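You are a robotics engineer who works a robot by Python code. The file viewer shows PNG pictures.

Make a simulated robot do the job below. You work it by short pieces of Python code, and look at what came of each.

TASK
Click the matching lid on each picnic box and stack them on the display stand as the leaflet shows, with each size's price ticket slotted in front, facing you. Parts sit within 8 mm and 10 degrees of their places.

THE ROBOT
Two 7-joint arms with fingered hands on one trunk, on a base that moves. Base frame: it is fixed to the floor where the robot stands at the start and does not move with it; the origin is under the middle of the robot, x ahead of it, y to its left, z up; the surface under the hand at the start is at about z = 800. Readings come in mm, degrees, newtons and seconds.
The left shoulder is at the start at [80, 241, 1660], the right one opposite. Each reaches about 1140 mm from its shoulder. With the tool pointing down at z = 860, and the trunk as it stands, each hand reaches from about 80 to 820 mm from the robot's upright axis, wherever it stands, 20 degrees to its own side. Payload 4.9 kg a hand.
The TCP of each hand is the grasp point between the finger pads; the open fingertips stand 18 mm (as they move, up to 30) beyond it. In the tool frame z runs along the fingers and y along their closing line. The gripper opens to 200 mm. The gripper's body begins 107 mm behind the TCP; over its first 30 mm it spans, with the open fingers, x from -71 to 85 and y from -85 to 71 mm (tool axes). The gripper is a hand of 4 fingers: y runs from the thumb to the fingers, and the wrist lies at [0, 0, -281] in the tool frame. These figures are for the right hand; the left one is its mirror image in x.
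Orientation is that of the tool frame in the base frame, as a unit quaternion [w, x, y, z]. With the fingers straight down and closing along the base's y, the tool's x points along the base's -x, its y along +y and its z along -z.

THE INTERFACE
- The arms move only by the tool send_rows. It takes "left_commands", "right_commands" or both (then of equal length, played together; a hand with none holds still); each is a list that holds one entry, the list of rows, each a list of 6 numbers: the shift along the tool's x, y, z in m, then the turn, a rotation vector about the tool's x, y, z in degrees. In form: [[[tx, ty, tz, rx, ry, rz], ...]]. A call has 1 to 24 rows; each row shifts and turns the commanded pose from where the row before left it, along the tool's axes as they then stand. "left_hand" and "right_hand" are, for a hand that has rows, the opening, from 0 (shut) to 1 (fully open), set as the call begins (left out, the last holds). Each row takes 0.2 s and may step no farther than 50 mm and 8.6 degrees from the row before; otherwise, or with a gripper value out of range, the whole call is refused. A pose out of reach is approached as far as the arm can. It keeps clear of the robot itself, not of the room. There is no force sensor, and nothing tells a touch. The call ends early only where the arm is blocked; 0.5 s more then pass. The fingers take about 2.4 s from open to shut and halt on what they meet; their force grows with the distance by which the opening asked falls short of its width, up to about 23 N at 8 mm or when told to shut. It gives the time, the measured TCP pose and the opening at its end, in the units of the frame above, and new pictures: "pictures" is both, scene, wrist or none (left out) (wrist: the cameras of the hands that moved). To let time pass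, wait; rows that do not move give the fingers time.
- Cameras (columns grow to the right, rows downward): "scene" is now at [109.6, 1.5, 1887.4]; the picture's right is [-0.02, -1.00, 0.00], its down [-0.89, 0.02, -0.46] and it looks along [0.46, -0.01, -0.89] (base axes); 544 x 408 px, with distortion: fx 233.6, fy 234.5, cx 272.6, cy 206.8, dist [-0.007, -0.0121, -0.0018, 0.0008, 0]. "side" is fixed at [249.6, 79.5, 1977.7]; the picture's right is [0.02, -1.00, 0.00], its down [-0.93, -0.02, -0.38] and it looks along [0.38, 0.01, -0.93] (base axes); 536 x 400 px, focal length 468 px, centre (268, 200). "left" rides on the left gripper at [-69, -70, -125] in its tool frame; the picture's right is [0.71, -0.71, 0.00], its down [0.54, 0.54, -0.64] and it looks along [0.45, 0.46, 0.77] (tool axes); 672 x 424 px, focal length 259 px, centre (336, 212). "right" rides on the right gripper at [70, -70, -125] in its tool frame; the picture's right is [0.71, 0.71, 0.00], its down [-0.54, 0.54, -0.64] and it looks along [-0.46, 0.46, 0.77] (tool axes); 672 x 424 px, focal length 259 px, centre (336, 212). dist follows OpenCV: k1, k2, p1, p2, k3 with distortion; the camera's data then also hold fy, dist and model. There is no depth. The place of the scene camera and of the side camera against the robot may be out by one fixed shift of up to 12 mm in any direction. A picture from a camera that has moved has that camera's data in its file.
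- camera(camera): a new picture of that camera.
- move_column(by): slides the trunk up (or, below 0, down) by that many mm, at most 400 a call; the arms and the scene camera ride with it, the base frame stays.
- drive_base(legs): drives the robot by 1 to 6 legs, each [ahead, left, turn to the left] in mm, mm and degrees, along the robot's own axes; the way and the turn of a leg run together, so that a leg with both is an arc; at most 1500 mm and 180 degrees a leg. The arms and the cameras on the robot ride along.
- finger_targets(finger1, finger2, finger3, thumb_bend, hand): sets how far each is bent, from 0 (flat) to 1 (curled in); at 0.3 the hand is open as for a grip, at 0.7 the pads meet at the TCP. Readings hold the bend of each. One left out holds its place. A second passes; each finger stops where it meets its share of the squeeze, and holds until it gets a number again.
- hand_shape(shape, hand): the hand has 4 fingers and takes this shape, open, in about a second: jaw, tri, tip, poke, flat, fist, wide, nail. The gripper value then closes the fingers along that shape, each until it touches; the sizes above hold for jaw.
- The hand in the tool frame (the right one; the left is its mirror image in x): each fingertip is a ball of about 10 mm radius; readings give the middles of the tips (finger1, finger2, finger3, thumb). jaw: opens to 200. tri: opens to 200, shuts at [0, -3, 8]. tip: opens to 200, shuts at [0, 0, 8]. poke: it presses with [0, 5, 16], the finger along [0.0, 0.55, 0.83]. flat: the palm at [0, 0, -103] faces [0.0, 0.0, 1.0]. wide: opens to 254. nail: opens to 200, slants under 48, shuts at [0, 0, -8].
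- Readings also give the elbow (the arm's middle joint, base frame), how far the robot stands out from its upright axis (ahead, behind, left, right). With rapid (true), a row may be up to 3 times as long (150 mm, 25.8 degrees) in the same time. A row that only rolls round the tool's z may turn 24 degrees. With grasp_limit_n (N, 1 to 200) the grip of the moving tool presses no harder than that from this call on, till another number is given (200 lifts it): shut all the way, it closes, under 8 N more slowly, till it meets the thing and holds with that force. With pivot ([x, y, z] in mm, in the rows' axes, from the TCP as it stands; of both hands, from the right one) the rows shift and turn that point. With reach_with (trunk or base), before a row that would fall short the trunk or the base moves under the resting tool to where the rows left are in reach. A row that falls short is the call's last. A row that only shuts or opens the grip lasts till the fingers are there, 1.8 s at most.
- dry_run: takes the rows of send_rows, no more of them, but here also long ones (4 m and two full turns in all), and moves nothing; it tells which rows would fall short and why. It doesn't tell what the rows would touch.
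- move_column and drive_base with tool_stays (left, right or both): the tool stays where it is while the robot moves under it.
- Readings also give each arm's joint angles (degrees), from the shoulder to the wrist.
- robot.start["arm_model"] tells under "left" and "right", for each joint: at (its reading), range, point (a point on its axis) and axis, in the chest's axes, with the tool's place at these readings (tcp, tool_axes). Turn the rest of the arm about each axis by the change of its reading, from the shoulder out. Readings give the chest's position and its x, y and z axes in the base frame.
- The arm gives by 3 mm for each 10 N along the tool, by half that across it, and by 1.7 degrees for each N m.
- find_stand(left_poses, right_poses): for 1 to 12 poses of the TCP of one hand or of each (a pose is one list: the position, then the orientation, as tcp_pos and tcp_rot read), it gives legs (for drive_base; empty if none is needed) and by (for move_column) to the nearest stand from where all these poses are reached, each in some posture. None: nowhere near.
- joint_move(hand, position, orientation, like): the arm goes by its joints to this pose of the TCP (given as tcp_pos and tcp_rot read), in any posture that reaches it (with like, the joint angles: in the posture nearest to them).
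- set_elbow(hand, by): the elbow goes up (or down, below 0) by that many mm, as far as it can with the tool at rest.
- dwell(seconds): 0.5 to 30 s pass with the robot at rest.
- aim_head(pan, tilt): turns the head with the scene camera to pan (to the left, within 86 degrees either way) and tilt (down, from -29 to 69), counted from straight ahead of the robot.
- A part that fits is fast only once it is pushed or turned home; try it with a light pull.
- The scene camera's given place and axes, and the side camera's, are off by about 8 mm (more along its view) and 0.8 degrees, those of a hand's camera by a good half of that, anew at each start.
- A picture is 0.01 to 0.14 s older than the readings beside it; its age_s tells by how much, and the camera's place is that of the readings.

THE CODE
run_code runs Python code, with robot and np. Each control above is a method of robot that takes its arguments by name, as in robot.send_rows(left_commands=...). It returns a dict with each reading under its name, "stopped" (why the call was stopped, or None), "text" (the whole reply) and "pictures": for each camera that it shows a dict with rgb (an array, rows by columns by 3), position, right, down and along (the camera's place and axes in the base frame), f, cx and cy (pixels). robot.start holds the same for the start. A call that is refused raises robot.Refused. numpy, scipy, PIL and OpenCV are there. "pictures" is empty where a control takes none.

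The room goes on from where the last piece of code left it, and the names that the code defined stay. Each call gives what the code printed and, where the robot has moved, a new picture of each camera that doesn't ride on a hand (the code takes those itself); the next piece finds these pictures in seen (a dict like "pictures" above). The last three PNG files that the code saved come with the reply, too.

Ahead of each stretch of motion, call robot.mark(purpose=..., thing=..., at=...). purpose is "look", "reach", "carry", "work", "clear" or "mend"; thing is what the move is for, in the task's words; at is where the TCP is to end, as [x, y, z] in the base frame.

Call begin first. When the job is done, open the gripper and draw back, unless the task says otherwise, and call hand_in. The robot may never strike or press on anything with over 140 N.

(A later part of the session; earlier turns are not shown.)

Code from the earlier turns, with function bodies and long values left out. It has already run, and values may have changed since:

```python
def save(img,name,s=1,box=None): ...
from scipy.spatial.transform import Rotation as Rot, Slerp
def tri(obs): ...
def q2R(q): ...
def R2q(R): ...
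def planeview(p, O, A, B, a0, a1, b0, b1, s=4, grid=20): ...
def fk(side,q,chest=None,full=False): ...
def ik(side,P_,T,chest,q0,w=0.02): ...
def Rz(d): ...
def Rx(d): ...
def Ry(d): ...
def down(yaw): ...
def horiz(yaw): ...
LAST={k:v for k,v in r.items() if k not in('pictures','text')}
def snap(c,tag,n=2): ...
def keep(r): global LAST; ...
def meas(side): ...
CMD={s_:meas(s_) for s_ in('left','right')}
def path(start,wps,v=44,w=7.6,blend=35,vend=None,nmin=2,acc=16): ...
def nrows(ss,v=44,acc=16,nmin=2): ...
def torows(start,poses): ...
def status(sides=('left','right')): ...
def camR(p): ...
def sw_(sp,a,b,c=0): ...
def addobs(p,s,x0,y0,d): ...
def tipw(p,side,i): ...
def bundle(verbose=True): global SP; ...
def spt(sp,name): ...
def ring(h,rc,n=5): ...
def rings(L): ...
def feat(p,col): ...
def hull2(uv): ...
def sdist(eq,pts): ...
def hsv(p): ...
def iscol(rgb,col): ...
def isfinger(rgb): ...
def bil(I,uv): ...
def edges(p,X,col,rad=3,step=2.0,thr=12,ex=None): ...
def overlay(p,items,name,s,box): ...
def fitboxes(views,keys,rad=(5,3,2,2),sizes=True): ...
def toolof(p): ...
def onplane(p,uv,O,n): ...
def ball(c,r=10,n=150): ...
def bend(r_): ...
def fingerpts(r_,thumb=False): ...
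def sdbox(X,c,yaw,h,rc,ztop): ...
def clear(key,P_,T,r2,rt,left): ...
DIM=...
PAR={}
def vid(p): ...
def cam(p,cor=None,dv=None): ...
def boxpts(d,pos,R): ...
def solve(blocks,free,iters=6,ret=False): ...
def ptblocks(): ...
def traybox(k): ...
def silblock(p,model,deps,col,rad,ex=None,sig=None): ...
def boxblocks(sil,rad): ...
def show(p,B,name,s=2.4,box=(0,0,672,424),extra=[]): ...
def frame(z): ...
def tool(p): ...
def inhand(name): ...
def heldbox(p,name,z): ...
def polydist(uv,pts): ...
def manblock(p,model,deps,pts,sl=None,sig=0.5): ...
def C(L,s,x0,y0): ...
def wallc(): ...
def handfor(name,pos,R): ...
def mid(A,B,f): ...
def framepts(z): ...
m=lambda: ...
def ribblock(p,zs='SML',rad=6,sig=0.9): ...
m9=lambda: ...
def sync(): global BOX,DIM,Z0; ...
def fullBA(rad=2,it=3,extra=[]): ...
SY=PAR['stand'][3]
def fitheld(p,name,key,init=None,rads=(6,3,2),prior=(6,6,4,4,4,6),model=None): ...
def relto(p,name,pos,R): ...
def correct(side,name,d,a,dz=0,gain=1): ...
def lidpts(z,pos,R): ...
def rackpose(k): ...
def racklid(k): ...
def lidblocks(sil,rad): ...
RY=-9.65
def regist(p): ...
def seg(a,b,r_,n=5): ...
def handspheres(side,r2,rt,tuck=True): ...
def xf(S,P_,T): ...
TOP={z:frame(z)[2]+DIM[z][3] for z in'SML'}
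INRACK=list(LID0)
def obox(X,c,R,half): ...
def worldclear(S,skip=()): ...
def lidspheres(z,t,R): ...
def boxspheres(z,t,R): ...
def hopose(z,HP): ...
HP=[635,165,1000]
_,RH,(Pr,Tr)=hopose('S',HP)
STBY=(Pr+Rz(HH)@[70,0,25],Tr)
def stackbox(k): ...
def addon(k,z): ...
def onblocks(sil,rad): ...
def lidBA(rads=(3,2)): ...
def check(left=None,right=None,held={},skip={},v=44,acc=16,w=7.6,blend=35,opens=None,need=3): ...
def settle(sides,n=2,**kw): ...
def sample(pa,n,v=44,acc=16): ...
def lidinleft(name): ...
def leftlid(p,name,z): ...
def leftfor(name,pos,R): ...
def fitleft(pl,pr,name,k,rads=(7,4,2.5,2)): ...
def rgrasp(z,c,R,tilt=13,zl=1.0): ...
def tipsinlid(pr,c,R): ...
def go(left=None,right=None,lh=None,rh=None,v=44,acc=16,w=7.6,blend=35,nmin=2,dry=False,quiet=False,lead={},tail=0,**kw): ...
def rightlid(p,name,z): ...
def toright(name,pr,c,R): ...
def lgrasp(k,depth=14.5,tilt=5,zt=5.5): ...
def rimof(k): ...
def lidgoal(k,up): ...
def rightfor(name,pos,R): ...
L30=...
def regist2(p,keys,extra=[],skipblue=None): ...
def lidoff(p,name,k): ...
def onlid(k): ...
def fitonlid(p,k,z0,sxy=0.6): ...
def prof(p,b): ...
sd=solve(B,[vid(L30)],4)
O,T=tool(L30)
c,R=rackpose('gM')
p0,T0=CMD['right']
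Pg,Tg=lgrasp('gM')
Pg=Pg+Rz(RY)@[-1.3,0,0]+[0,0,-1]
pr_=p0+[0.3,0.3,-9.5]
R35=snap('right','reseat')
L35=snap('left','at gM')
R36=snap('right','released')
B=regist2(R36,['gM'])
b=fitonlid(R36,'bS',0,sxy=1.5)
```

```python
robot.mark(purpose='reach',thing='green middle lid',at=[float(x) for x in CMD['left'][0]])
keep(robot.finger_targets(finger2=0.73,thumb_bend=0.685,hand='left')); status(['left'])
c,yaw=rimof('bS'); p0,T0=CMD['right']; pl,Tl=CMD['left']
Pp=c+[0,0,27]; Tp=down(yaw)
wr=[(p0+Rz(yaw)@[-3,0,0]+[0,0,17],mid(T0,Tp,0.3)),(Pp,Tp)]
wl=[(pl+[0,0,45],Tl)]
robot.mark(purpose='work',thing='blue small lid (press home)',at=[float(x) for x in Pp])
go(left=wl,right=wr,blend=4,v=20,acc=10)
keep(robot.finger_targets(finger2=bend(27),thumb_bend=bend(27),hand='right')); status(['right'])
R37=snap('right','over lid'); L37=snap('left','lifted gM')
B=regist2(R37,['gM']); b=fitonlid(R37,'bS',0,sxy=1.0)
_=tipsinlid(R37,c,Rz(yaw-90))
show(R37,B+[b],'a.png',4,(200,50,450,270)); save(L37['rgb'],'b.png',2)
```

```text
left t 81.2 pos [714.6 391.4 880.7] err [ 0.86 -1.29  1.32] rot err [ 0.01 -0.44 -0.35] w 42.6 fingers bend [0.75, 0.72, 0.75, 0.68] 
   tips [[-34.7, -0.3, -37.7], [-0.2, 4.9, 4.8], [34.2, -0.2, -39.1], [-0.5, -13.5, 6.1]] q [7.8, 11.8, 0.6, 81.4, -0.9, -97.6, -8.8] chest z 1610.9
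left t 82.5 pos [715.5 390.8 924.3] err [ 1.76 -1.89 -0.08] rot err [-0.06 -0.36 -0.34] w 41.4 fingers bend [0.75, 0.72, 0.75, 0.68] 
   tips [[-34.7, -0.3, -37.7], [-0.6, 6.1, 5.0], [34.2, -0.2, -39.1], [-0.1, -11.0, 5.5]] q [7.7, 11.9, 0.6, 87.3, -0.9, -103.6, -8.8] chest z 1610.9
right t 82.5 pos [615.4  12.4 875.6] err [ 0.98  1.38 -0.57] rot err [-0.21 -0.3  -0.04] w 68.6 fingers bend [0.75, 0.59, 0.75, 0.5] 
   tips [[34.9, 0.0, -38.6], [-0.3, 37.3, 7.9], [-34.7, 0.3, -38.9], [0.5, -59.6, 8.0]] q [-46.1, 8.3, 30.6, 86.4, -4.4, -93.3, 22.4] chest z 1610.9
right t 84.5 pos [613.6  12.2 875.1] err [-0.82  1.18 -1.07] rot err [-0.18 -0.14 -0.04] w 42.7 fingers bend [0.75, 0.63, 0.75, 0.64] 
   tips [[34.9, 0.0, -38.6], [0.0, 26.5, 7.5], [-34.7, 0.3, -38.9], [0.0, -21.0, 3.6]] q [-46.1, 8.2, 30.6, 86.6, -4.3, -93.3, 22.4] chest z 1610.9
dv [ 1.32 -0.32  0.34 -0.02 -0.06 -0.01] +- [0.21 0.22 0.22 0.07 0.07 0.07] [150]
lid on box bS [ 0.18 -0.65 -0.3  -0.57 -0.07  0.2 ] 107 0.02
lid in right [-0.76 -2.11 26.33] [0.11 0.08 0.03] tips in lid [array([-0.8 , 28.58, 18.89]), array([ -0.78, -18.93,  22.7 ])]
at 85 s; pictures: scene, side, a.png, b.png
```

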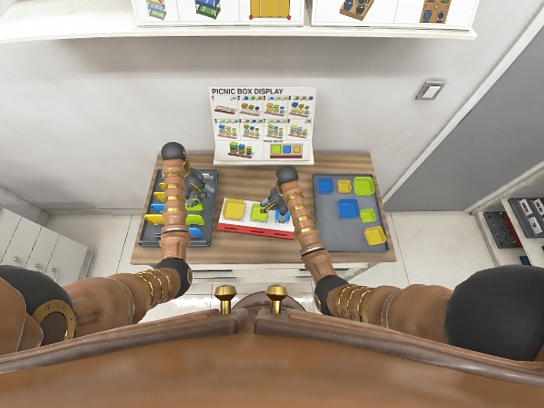

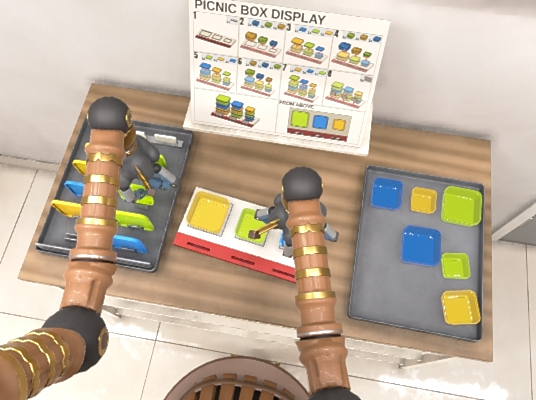

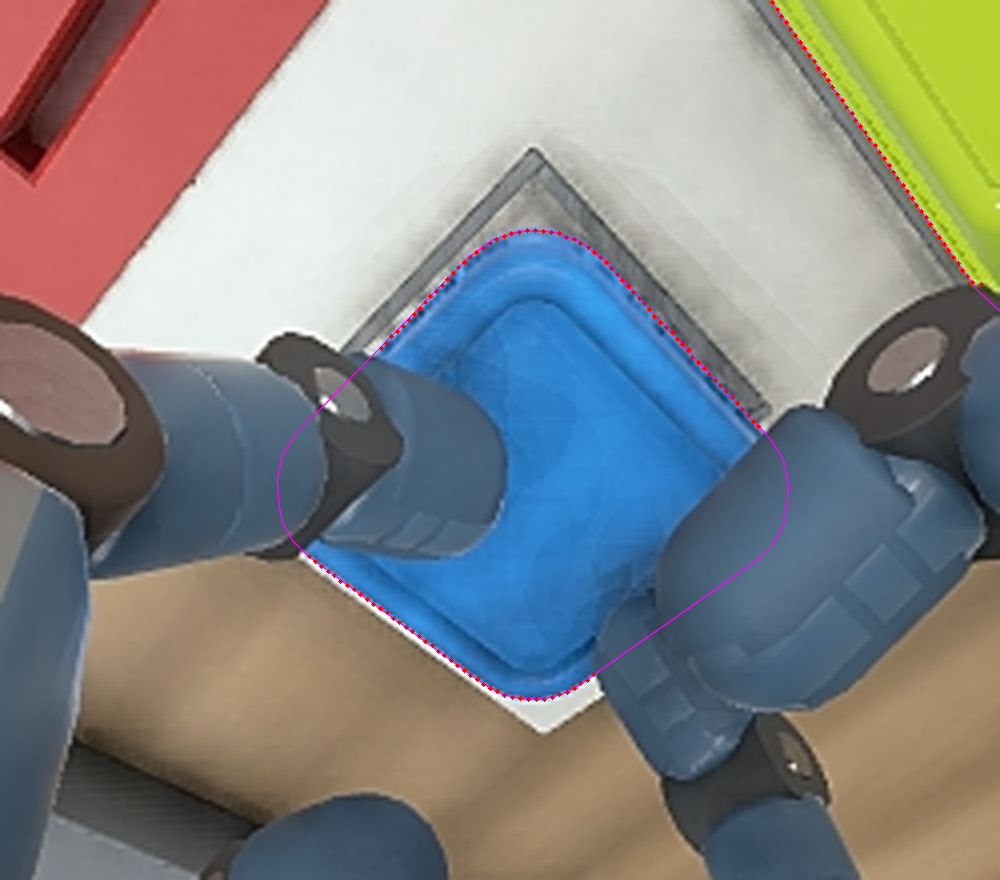

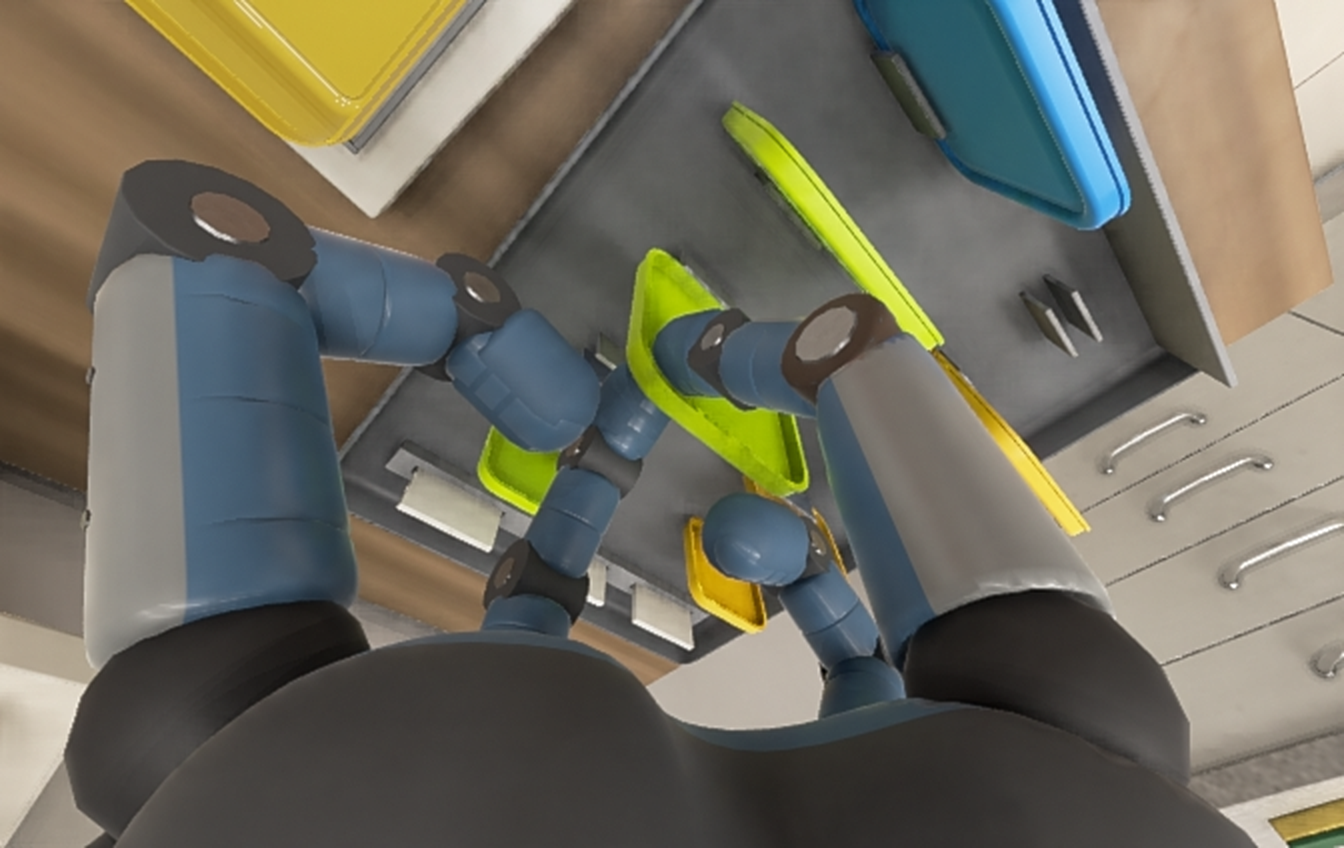

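```python
def presspose(k,h,side='right'):
    c,yaw=rimof(k); f2,th=[np.array(LAST[side+'_fingertips'][i]) for i in(1,3)]
    d=f2-th; T=down(yaw)@Rx(-np.degrees(np.arctan2(d[2],d[1]))); m_=(f2+th)/2
    return c+[0,0,14-h]-T@m_,T
Pa,Ta=presspose('bS',-1); Pb,Tb=presspose('bS',9)
off=np.array([-0.3,-0.8,0])
robot.mark(purpose='work',thing='blue small lid (press home)',at=[float(x) for x in Pb+off])
go(right=[(Pa+off,Ta),(Pb+off,Tb)],v=10,acc=5,blend=2,tail=2)
R38=snap('right','pressing')
B=regist2(R38,['gM']); b=fitonlid(R38,'bS',0,sxy=1.0)
_=tipsinlid(R38,c,Rz(yaw-90))
show(R38,B+[b],'a.png',4,(200,50,450,270))
```

```text
right t 86.0 pos [613.4  12.7 866.6] err [2.34 1.57 7.12] rot err [-0.14 -1.18 -0.12] w 41.9 fingers bend [0.75, 0.65, 0.75, 0.63] 
   tips [[34.9, 0.0, -38.6], [-0.4, 24.0, 7.1], [-34.7, 0.3, -38.9], [-0.4, -21.7, 1.2]] q [-47.9, 4.5, 29.2, 89.1, -4.4, -87.5, 25.7] chest z 1611.2
dv [ 0.79 -0.66  0.65 -0.04 -0.03  0.03] +- [0.21 0.22 0.22 0.08 0.07 0.07] [132]
lid on box bS [-1.34 -0.17 -1.79 -0.1  -1.52  1.17] 107 0.02
lid in right [-1.58 -2.33 18.45] [ 5.82 -0.27 -0.02] tips in lid [array([-1.11, 25.05, 13.96]), array([ -1.11, -21.01,  15.2 ])]
at 87 s; pictures: scene, side, a.png
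```

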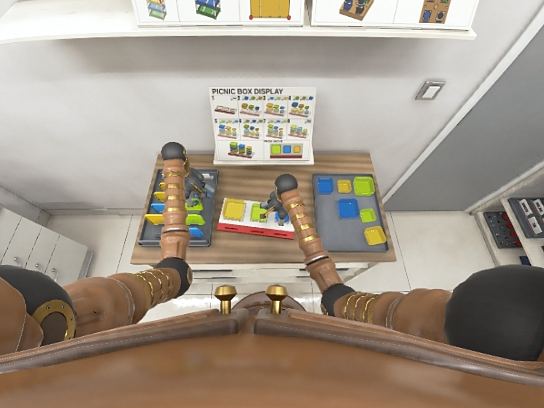

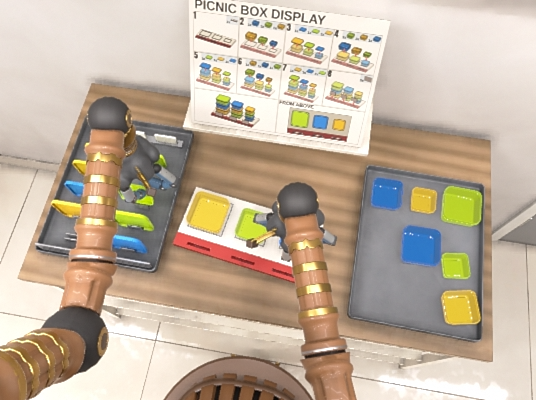

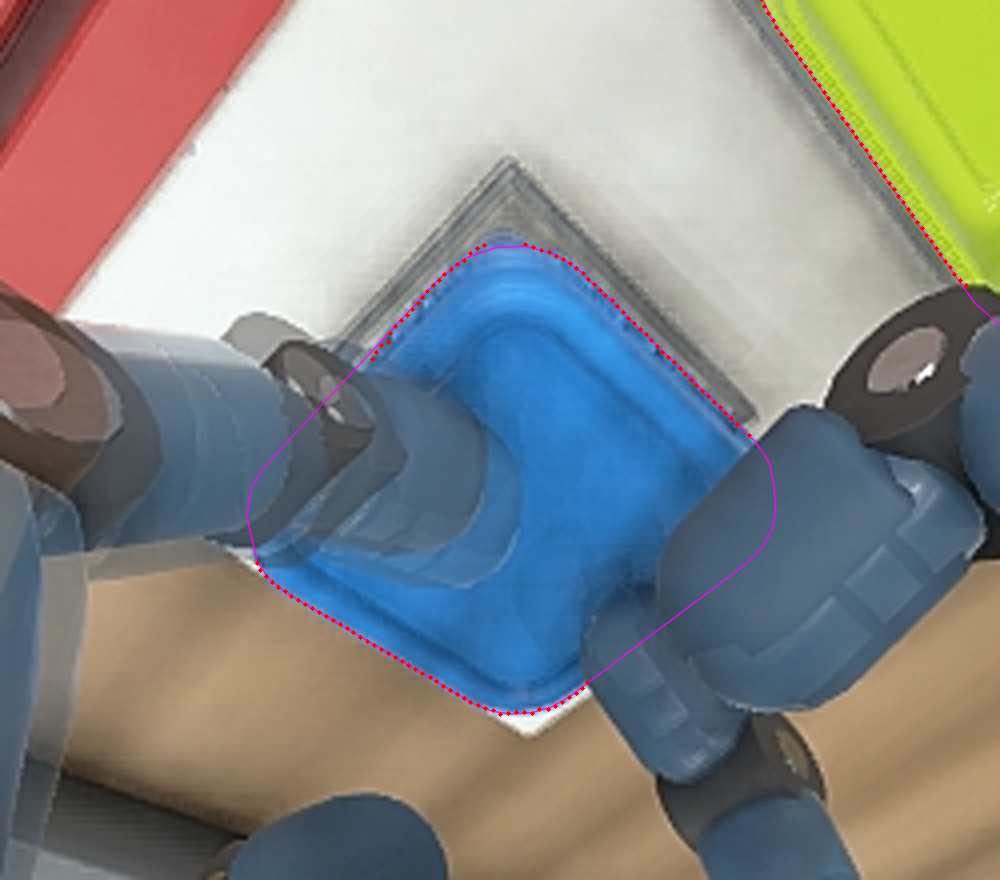

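```python
rr=robot.camera(camera='right'); print({k:v for k,v in rr.items() if k not in('pictures',)})
R39=snap('right','pressing',1); R40=snap('right','pressing',1)
for p in(R39,R40):
    B=regist2(p,['gM']); b=fitonlid(p,'bS',0,sxy=1.0)
show(R40,B+[b],'a.png',4,(200,50,450,270)); save(R39['rgb'],'b.png',4,(200,50,450,270))
```

```text
{'stopped': None, 'text': 'taken', 'taken': ''}
dv [ 0.08 -0.18  0.65 -0.01  0.01  0.01] +- [0.21 0.22 0.22 0.08 0.07 0.07] [5, 123]
lid on box bS [-1.63 -0.06 -1.48 -0.13 -1.27  1.35] 106 0.01
dv [ 0.07 -0.18  0.66 -0.01  0.01  0.01] +- [0.21 0.22 0.22 0.08 0.07 0.07] [5, 123]
lid on box bS [-1.63 -0.06 -1.52 -0.13 -1.3   1.33] 106 0.02
at 87 s; pictures: a.png, b.png
```

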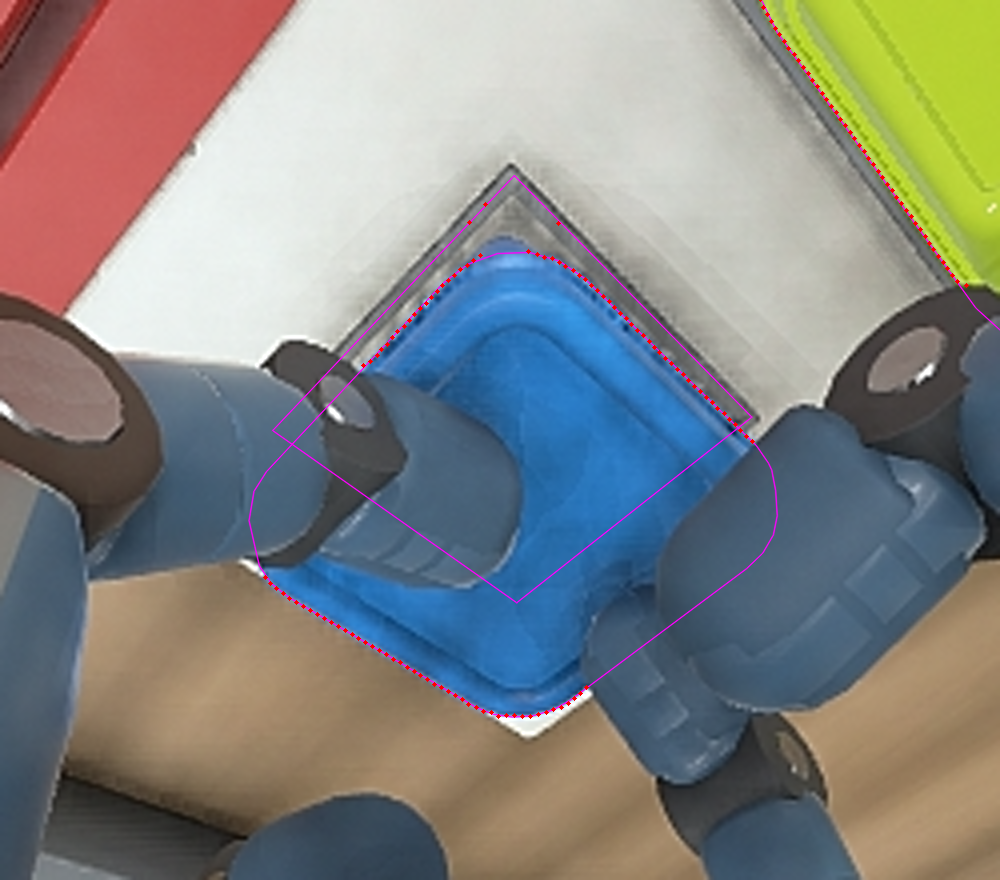

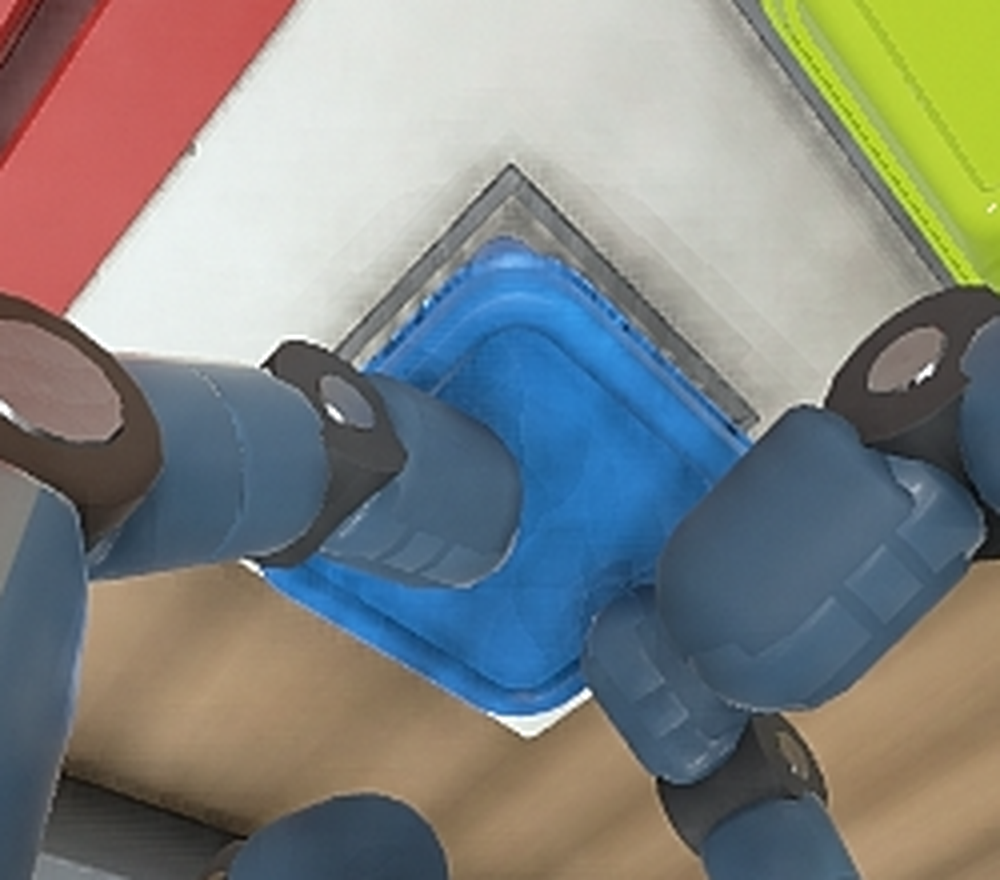

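```python
c,yaw=rimof('bS')
Pp=c+[-1.5,-0.8,26]; Tp=down(yaw)
robot.mark(purpose='work',thing='blue small lid (light pull)',at=[float(x) for x in Pp])
go(right=[(Pp,Tp)],v=12,acc=7)
keep(robot.finger_targets(finger2=bend(50),thumb_bend=bend(50),hand='right')); status(['right'])
R41=snap('right','after press',1)
B=regist2(R41,['gM']); b=fitonlid(R41,'bS',0,sxy=1.5)
_=tipsinlid(R41,PAR['ol_bS'][:3],Rz(yaw-90))
show(R41,B+[b],'a.png',4,(200,50,450,270)); save(R41['rgb'],'b.png',4,(200,50,450,270))
```

```text
right t 87.6 pos [610.7  12.8 874.1] err [-2.22  2.58 -1.07] rot err [-0.14  0.18  0.21] w 41.3 fingers bend [0.75, 0.63, 0.75, 0.64] 
   tips [[34.9, 0.0, -38.6], [-0.2, 27.0, 8.9], [-34.7, 0.3, -38.9], [0.4, -19.1, 1.0]] q [-45.9, 7.9, 30.1, 86.8, -4.2, -93.7, 22.6] chest z 1609.5
right t 89.7 pos [612.   12.5 874.2] err [-0.92  2.28 -0.97] rot err [-0.3   0.21  0.21] w 58.6 fingers bend [0.75, 0.54, 0.75, 0.54] 
   tips [[34.9, 0.0, -38.6], [0.0, 48.5, 7.9], [-34.7, 0.3, -38.9], [0.2, -46.1, 6.9]] q [-45.8, 8.1, 30.1, 86.5, -4.3, -93.6, 22.5] chest z 1609.6
dv [ 0.83 -1.37  0.38 -0.08 -0.03 -0.01] +- [0.21 0.22 0.22 0.08 0.07 0.07] [126]
lid on box bS [-1.72 -1.07 -0.28 -0.51 -0.15  0.36] 134 0.01
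lid in right [-0.82 -1.36 26.2 ] [-0.11  0.3   0.02] tips in lid [array([-0.93, 49.9 , 18.2 ]), array([ -1.11, -44.7 ,  19.38])]
at 90 s; pictures: scene, side, a.png, b.png
```

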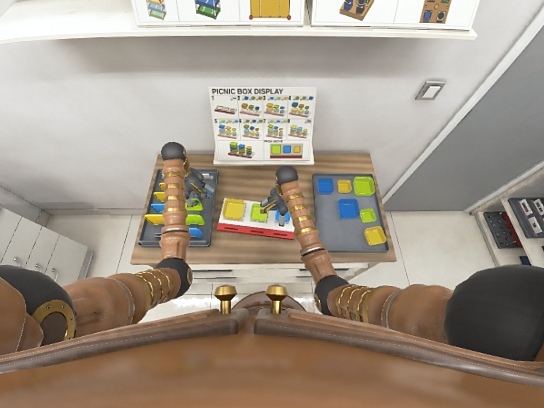

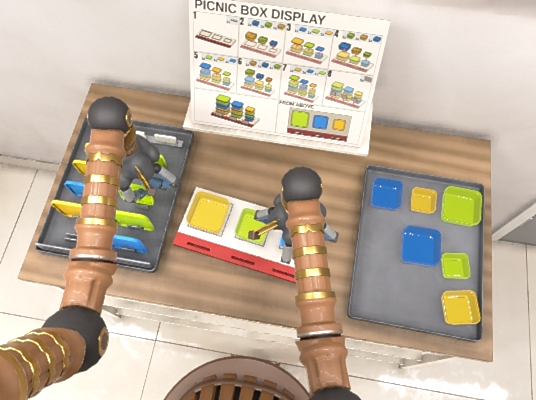

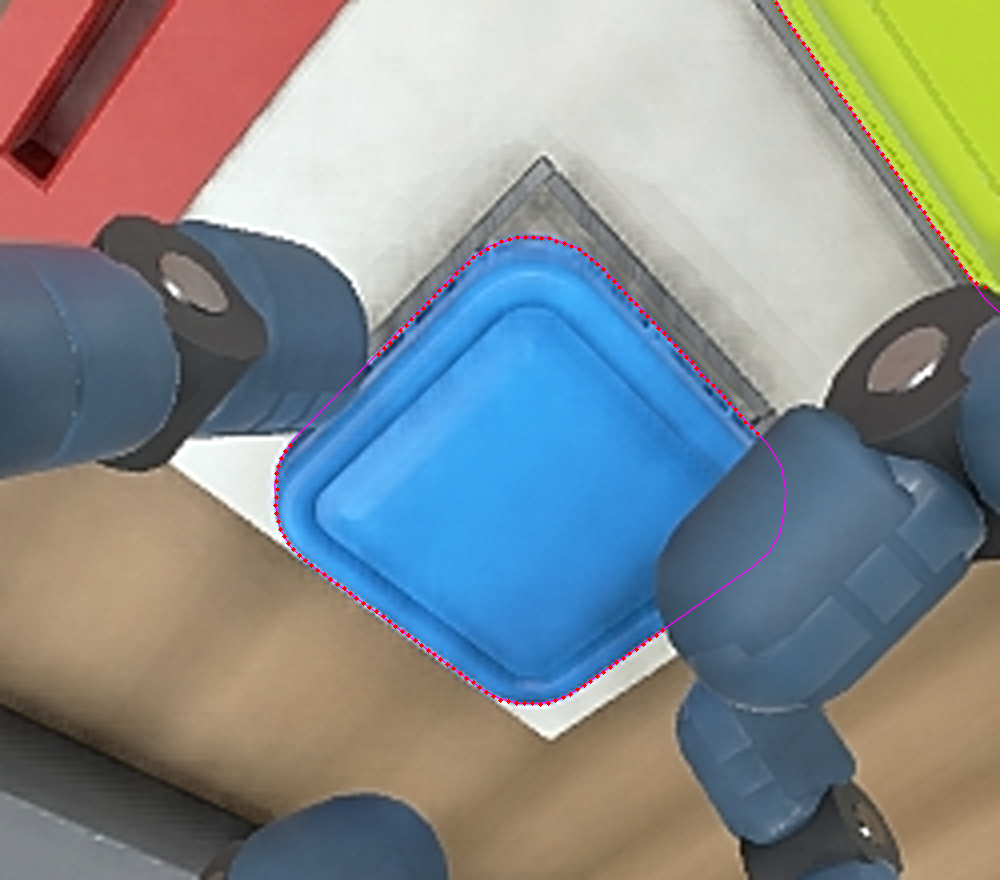

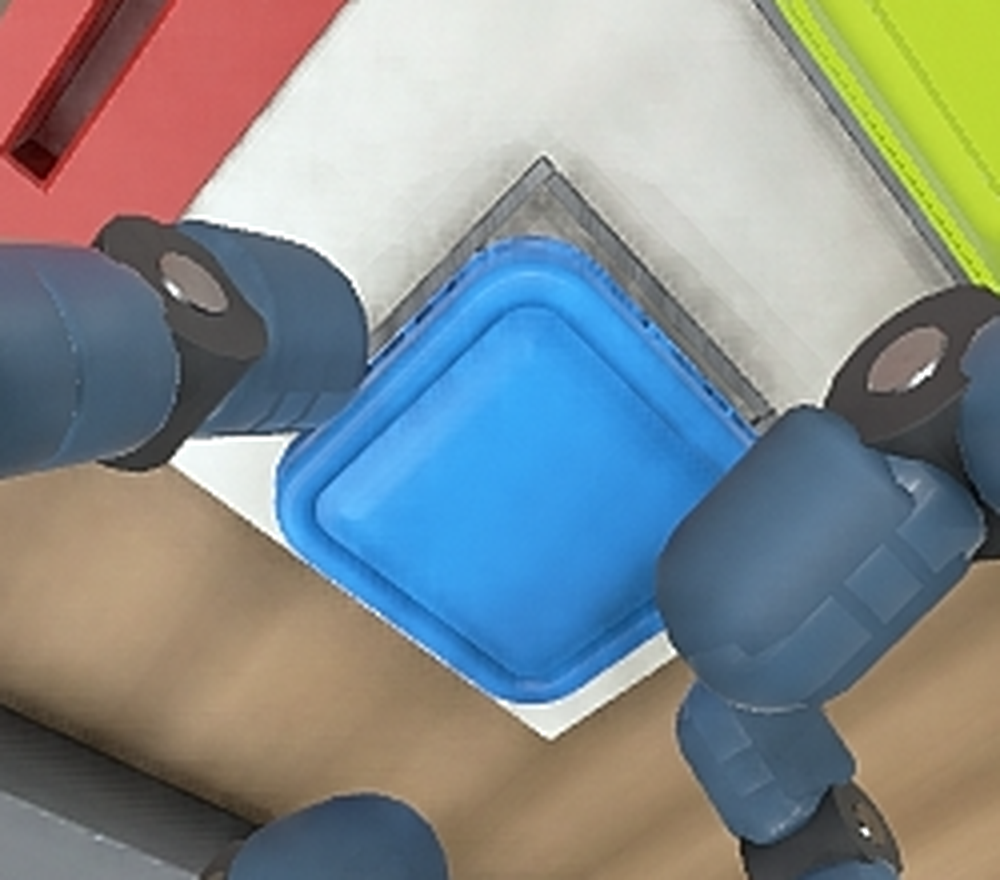

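```python
p0,T0=CMD['right']
Pq=p0+Rz(yaw)@[-2.3,-0.9,0]+[0,0,-19.0]
robot.mark(purpose='work',thing='blue small lid (light pull)',at=[float(x) for x in Pq])
go(right=[(Pq,T0)],v=12,acc=7)
keep(robot.finger_targets(finger2=bend(35),thumb_bend=bend(41),hand='right')); status(['right'])
R42=snap('right','pinched',1)
B=regist2(R42,['gM']); b=fitonlid(R42,'bS',0,sxy=1.5)
_=tipsinlid(R42,PAR['ol_bS'][:3],Rz(yaw-90))
go(right=[(Pq+[0,0,18],T0)],v=12,acc=7)
R43=snap('right','pull',1)
B=regist2(R43,['gM']); b=fitonlid(R43,'bS',15,sxy=2.5)
_=tipsinlid(R43,PAR['ol_bS'][:3],Rz(yaw-90))
l=PAR['ol_bS']; x=PAR['on_bS']
stay=boxpts(PAR['dim_S'],x[:3]+[-1.7,-1,0],Rz(x[3])); came=boxpts(PAR['dim_S'],np.r_[l[:2],l[2]-32],Rz(x[3]))
overlay(R43,[('hull',stay),('hull',came)],'a.png',4,(200,50,450,270)); save(R42['rgb'],'b.png',4,(200,50,450,270))
```

```text
right t 90.8 pos [610.3  10.  855.8] err [-0.16 -0.01 -0.37] rot err [-0.23  0.12  0.21] w 61.3 fingers bend [0.75, 0.54, 0.75, 0.54] 
   tips [[34.9, 0.0, -38.6], [0.0, 48.5, 7.9], [-34.7, 0.3, -38.9], [0.4, -51.0, 7.7]] q [-45.5, 8.0, 30.0, 84.0, -4.2, -91.0, 22.5] chest z 1609.6
right t 92.0 pos [610.    9.9 856.3] err [-0.46 -0.11  0.13] rot err [-0.23  0.12  0.21] w 56.4 fingers bend [0.75, 0.56, 0.75, 0.57] 
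   tips [[34.9, 0.0, -38.6], [0.0, 42.0, 11.3], [-34.7, 0.3, -38.9], [0.6, -41.3, 8.4]] q [-45.5, 7.9, 30.0, 84.2, -4.2, -91.0, 22.5] chest z 1609.6
dv [ 1.32  0.84 -0.07  0.03 -0.04  0.04] +- [0.18 0.2  0.22 0.08 0.07 0.07] [4, 105]
lid on box bS [-2.51 -0.8   0.76  0.02  0.63  4.71] 130 0.03
lid in right [-0.71 -0.82  5.33] [-0.13  0.21  0.01] tips in lid [array([-0.7 , 42.81, -6.07]), array([ -1.29, -40.48,  -2.99])]
right t 93.1 pos [608.9   9.4 872.3] err [-1.56 -0.61 -1.87] rot err [-0.16  0.02  0.21] w 55.0 fingers bend [0.75, 0.56, 0.75, 0.37] 
   tips [[34.9, 0.0, -38.6], [0.5, 43.0, 11.5], [-34.7, 0.3, -38.9], [0.1, -40.8, 7.0]] q [-45.4, 7.7, 29.8, 86.8, -4.0, -93.4, 22.5] chest z 1609.6
dv [-0.57 -0.03  0.05  0.03  0.01  0.03] +- [0.21 0.22 0.21 0.07 0.07 0.06] [24, 118]
lid on box bS [-2.17 -1.58 18.4   0.53  1.27  5.53] 128 0.19
lid in right [0.89 1.59 5.3 ] [-0.13  0.19  0.12] tips in lid [array([ 0.32, 41.4 , -6.29]), array([  0.88, -42.39,  -1.6 ])]
at 93 s; pictures: scene, side, a.png, b.png
```

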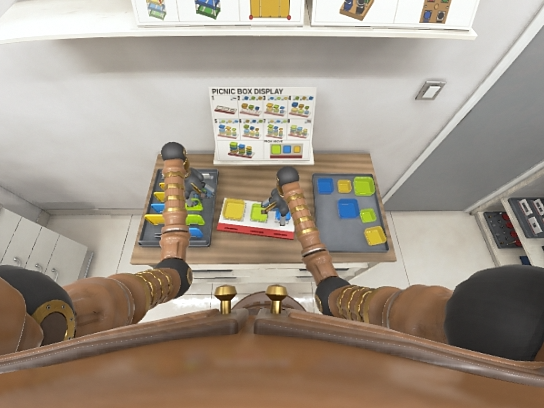

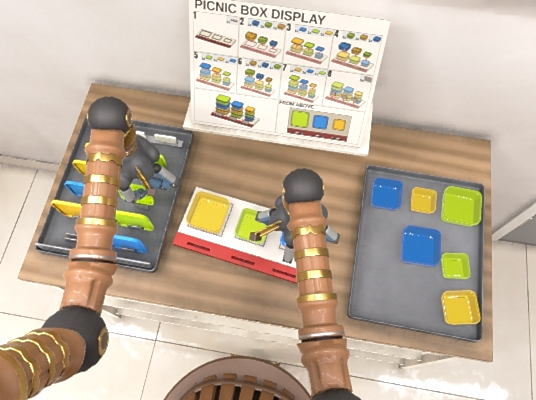

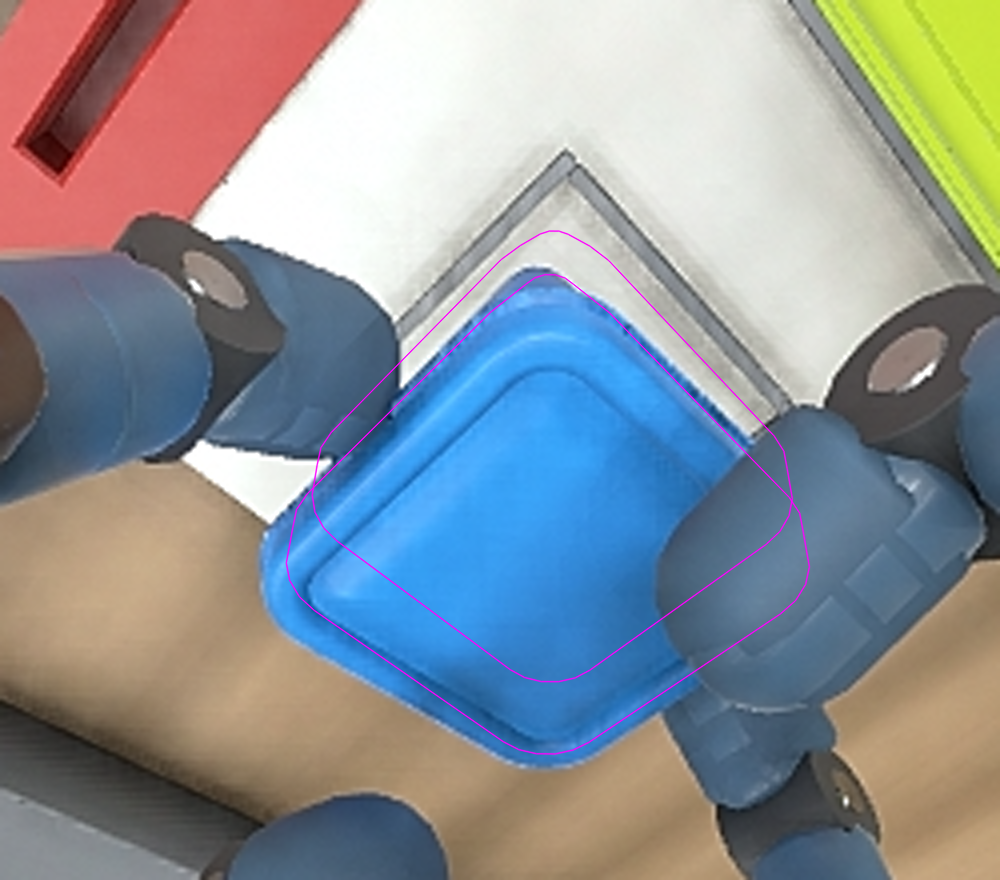

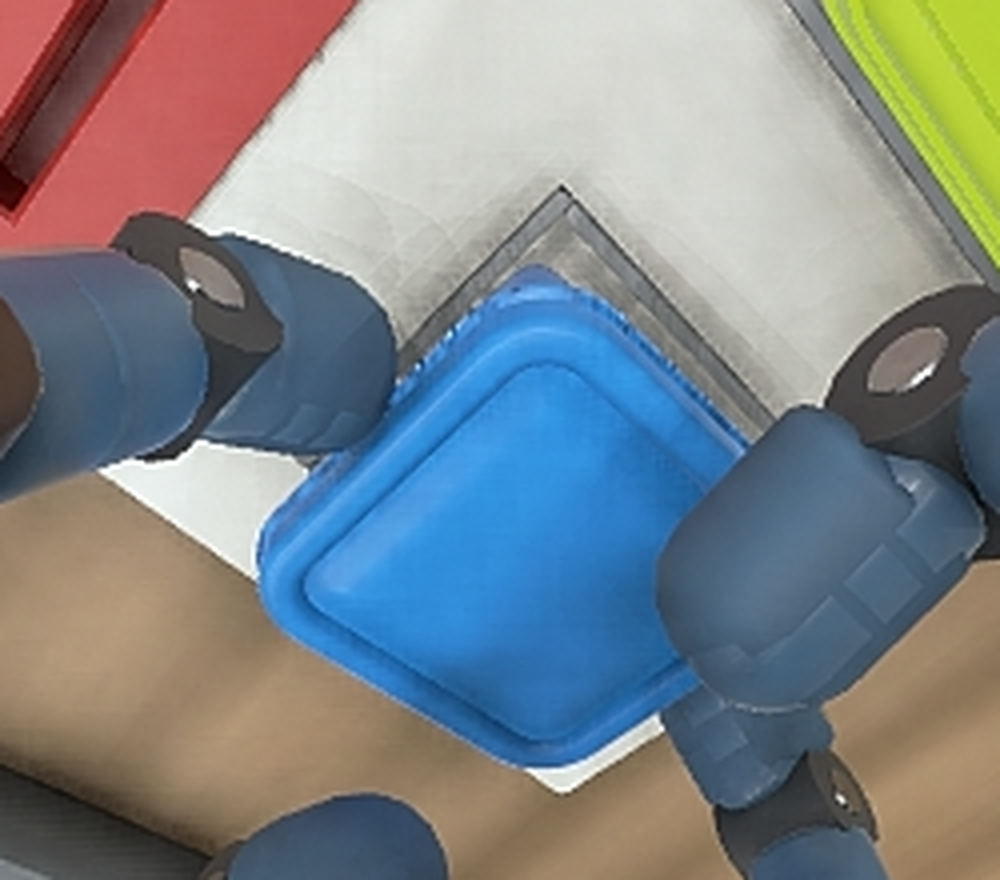

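```python
LM=-0.3   # lid mid-plane against the rim
def bothpts(z,pos,R):  # pos,R: lid mid-plane
    return np.vstack([lidpts(z,pos,R),boxpts(PAR['dim_'+z],pos-R[:,2]*(PAR['dim_'+z][3]+LM),R)])
def rightboth(p,name,z):
    O,T=tool(p); t,R=inhand(name); return bothpts(z,O+T@t,T@R)
x=PAR['ol_bS']; Rl=Rot.from_rotvec(np.radians([x[4],x[5],0])).as_matrix()@Rz(x[3]-90)
toright('r_bS',R43,x[:3],Rl); print(PAR['r_bS'])
bh=fitheld(R43,'r_bS','bS',rads=(3,2),prior=(2,2,2,3,3,3),model=lambda:rightboth(R43,'r_bS','S'))
goal=frame('S')+[0,0,DIM['S'][3]+LM]
Pp,Tp=rightfor('r_bS',goal,Rz(SY-90)); p0,T0=CMD['right']; print(Pp-p0,'tool-cmd',tool(R43)[0]-p0, np.degrees(Rot.from_matrix(Tp@T0.T).as_rotvec()))
show(R43,[bh],'a.png',4,(200,50,450,270))
# left lid in hand
c,R=rackpose('gM'); h=PAR['ldim_M'][0]
bl=fitheld(L37,'l_gM','gM',[h-18,-7,h-7.5,-7,-1.5,-2],model=lambda:leftlid(L37,'l_gM','M'),rads=(6,3,2))
show(L37,[bl],'b.png',5,(240,100,460,270))
```

```text
[ 0.89  1.59  5.3   5.53 -0.14 -0.42]
r_bS [ 0.73  1.8   5.55  5.3  -0.18 -0.33] +- [0.24 0.2  0.61 0.58 0.75 0.43] n 129 med res 0.21
[  0.73   1.66 -20.01] tool-cmd [ 0.03 -0.96 -1.29] [-1.36 -5.13 -0.82]
l_gM [23.03 -6.74 33.06  1.66 -1.39  0.61] +- [0.26 0.2  0.46 0.19 0.38 0.2 ] n 121 med res 0.18
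at 93 s; pictures: a.png, b.png
```

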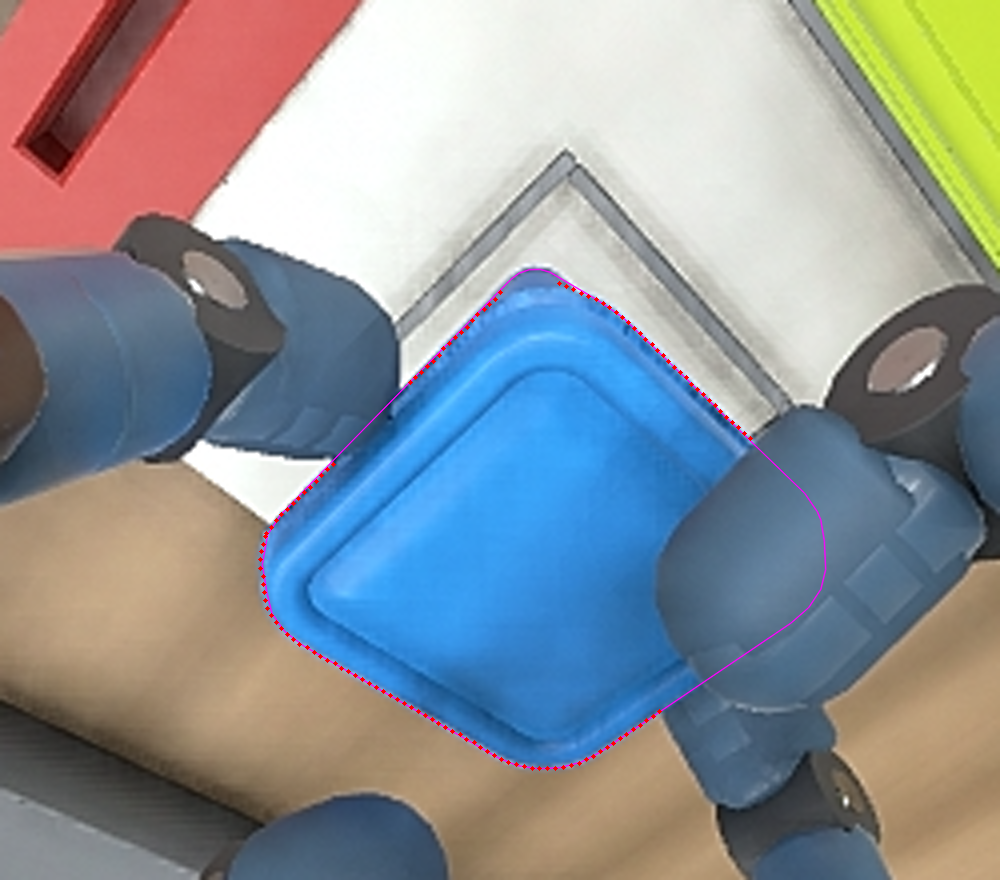

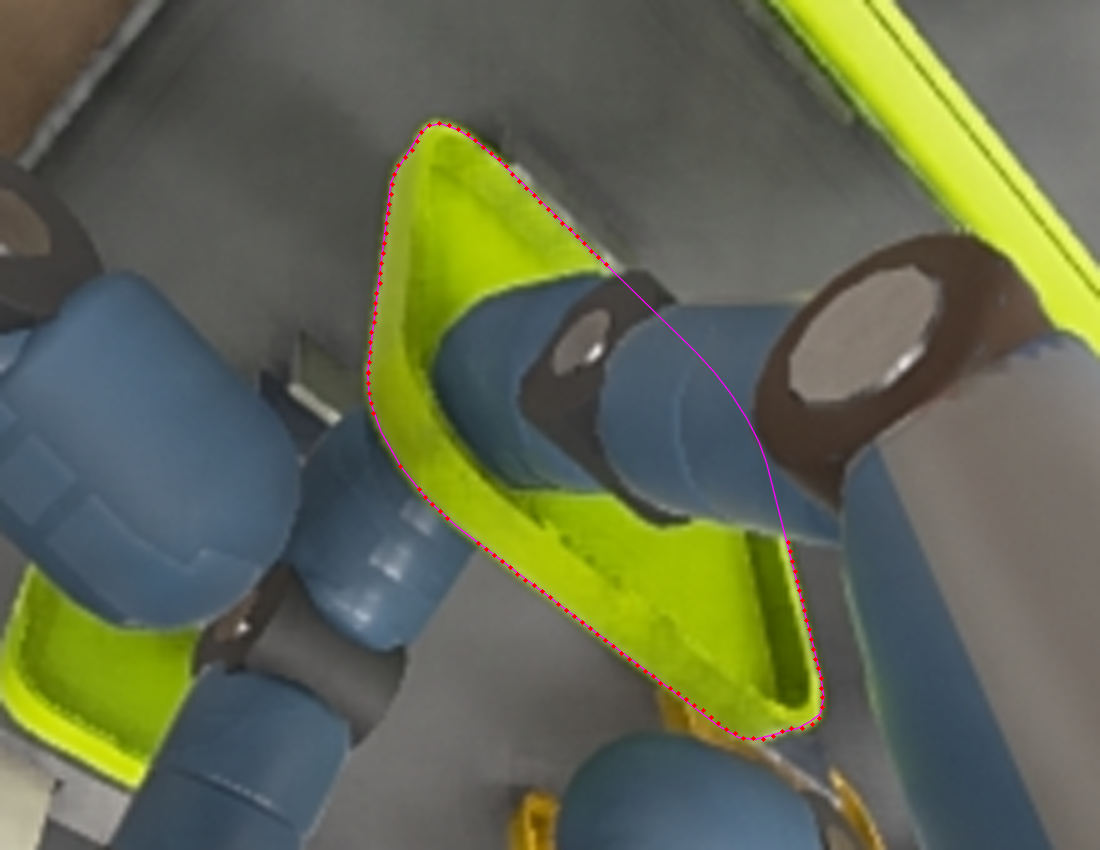

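```python
robot.mark(purpose='work',thing='blue small box (set down after the pull)',at=Pp.round().tolist())
go(right=[(Pp+[0,0.6,0.4],Tp)],v=12,acc=6,tail=1)
robot.mark(purpose='clear',thing='blue small box',at=(Pp+[0,0,40]).round().tolist())
keep(robot.finger_targets(finger2=bend(49),thumb_bend=bend(63),hand='right')); status(['right'])
R44=snap('right','bS down',1)
B=regist2(R44,['gM']); b=fitonlid(R44,'bS',0,sxy=2.5); _=tipsinlid(R44,PAR['ol_bS'][:3],Rz(SY-90))
show(R44,B+[b],'a.png',4,(200,50,450,270))
TOP['S']=rimof('bS')[0][2]+4
if 'gM' in INRACK: INRACK.remove('gM')
def tohandover(name,HP):
    Ph,Th=leftfor(name,HP,RH); p0,T0=CMD['left']
    return [(p0+[-25,-10,60],mid(T0,Th,0.15)),(Ph-Th[:,2]*55+[0,0,5],mid(T0,Th,0.85)),(Ph,Th)]
wl=tohandover('l_gM',HP); t,Ro=lidinleft('l_gM')
p0,T0=CMD['right']; wr=[(p0+[0,0,45],T0),STBY]
print(check(left=wl,right=wr,held={'left':lidspheres('M',t,Ro)},skip={'right':['S']},blend=25))
go(left=wl,right=wr,blend=25,dry=True)
Pr,Tr=rgrasp('M',np.array(HP,float),RH); print(Pr,STBY[0],Pr+RH@[10,0,14])
```

```text
right t 94.1 pos [611.1  12.9 853.5] err [-0.09  0.62 -1.07] rot err [-0.06 -0.07  0.11] w 54.8 fingers bend [0.75, 0.56, 0.75, 0.37] 
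   tips [[34.9, 0.0, -38.6], [0.5, 43.0, 11.5], [-34.7, 0.3, -38.9], [0.2, -40.0, 6.8]] q [-47.2, 4.4, 28.4, 87.4, -4.4, -86.3, 26.5] chest z 1609.6
right t 95.3 pos [611.1  12.9 853.7] err [-0.09  0.62 -0.87] rot err [-0.03  0.09  0.11] w 71.7 fingers bend [0.75, 0.54, 0.75, 0.48] 
   tips [[34.9, 0.0, -38.6], [-0.3, 48.8, 7.2], [-34.7, 0.3, -38.9], [0.2, -64.7, 7.9]] q [-47.2, 4.4, 28.4, 87.5, -4.4, -86.3, 26.5] chest z 1609.6
dv [-0.4  -0.62  0.25 -0.02  0.03 -0.07] +- [0.22 0.21 0.21 0.08 0.07 0.07] [114]
lid on box bS [-3.53  2.33 -0.05 -0.35 -0.05  0.33] 149 0.04
lid in right [ 2.04 -0.44  5.69] [ 5.24 -0.09 -0.33] tips in lid [array([ 2.62, 49.16,  2.99]), array([  1.46, -63.8 ,  -8.07])]
17 rows {'left': (37.9, 'lid_gL', 0.5), 'right': (20.3, 'stackM', 0.5), 'hands': (44.3, '((11), (57))', 17), 'left load': (35.6, 'lid_gL', 3)}
True
17 rows: in reach
[ 642.19  165.7  1008.79] [ 672.1   104.01 1033.  ] [ 645.61  156.31 1022.79]
at 95 s; pictures: scene, side, a.png
```

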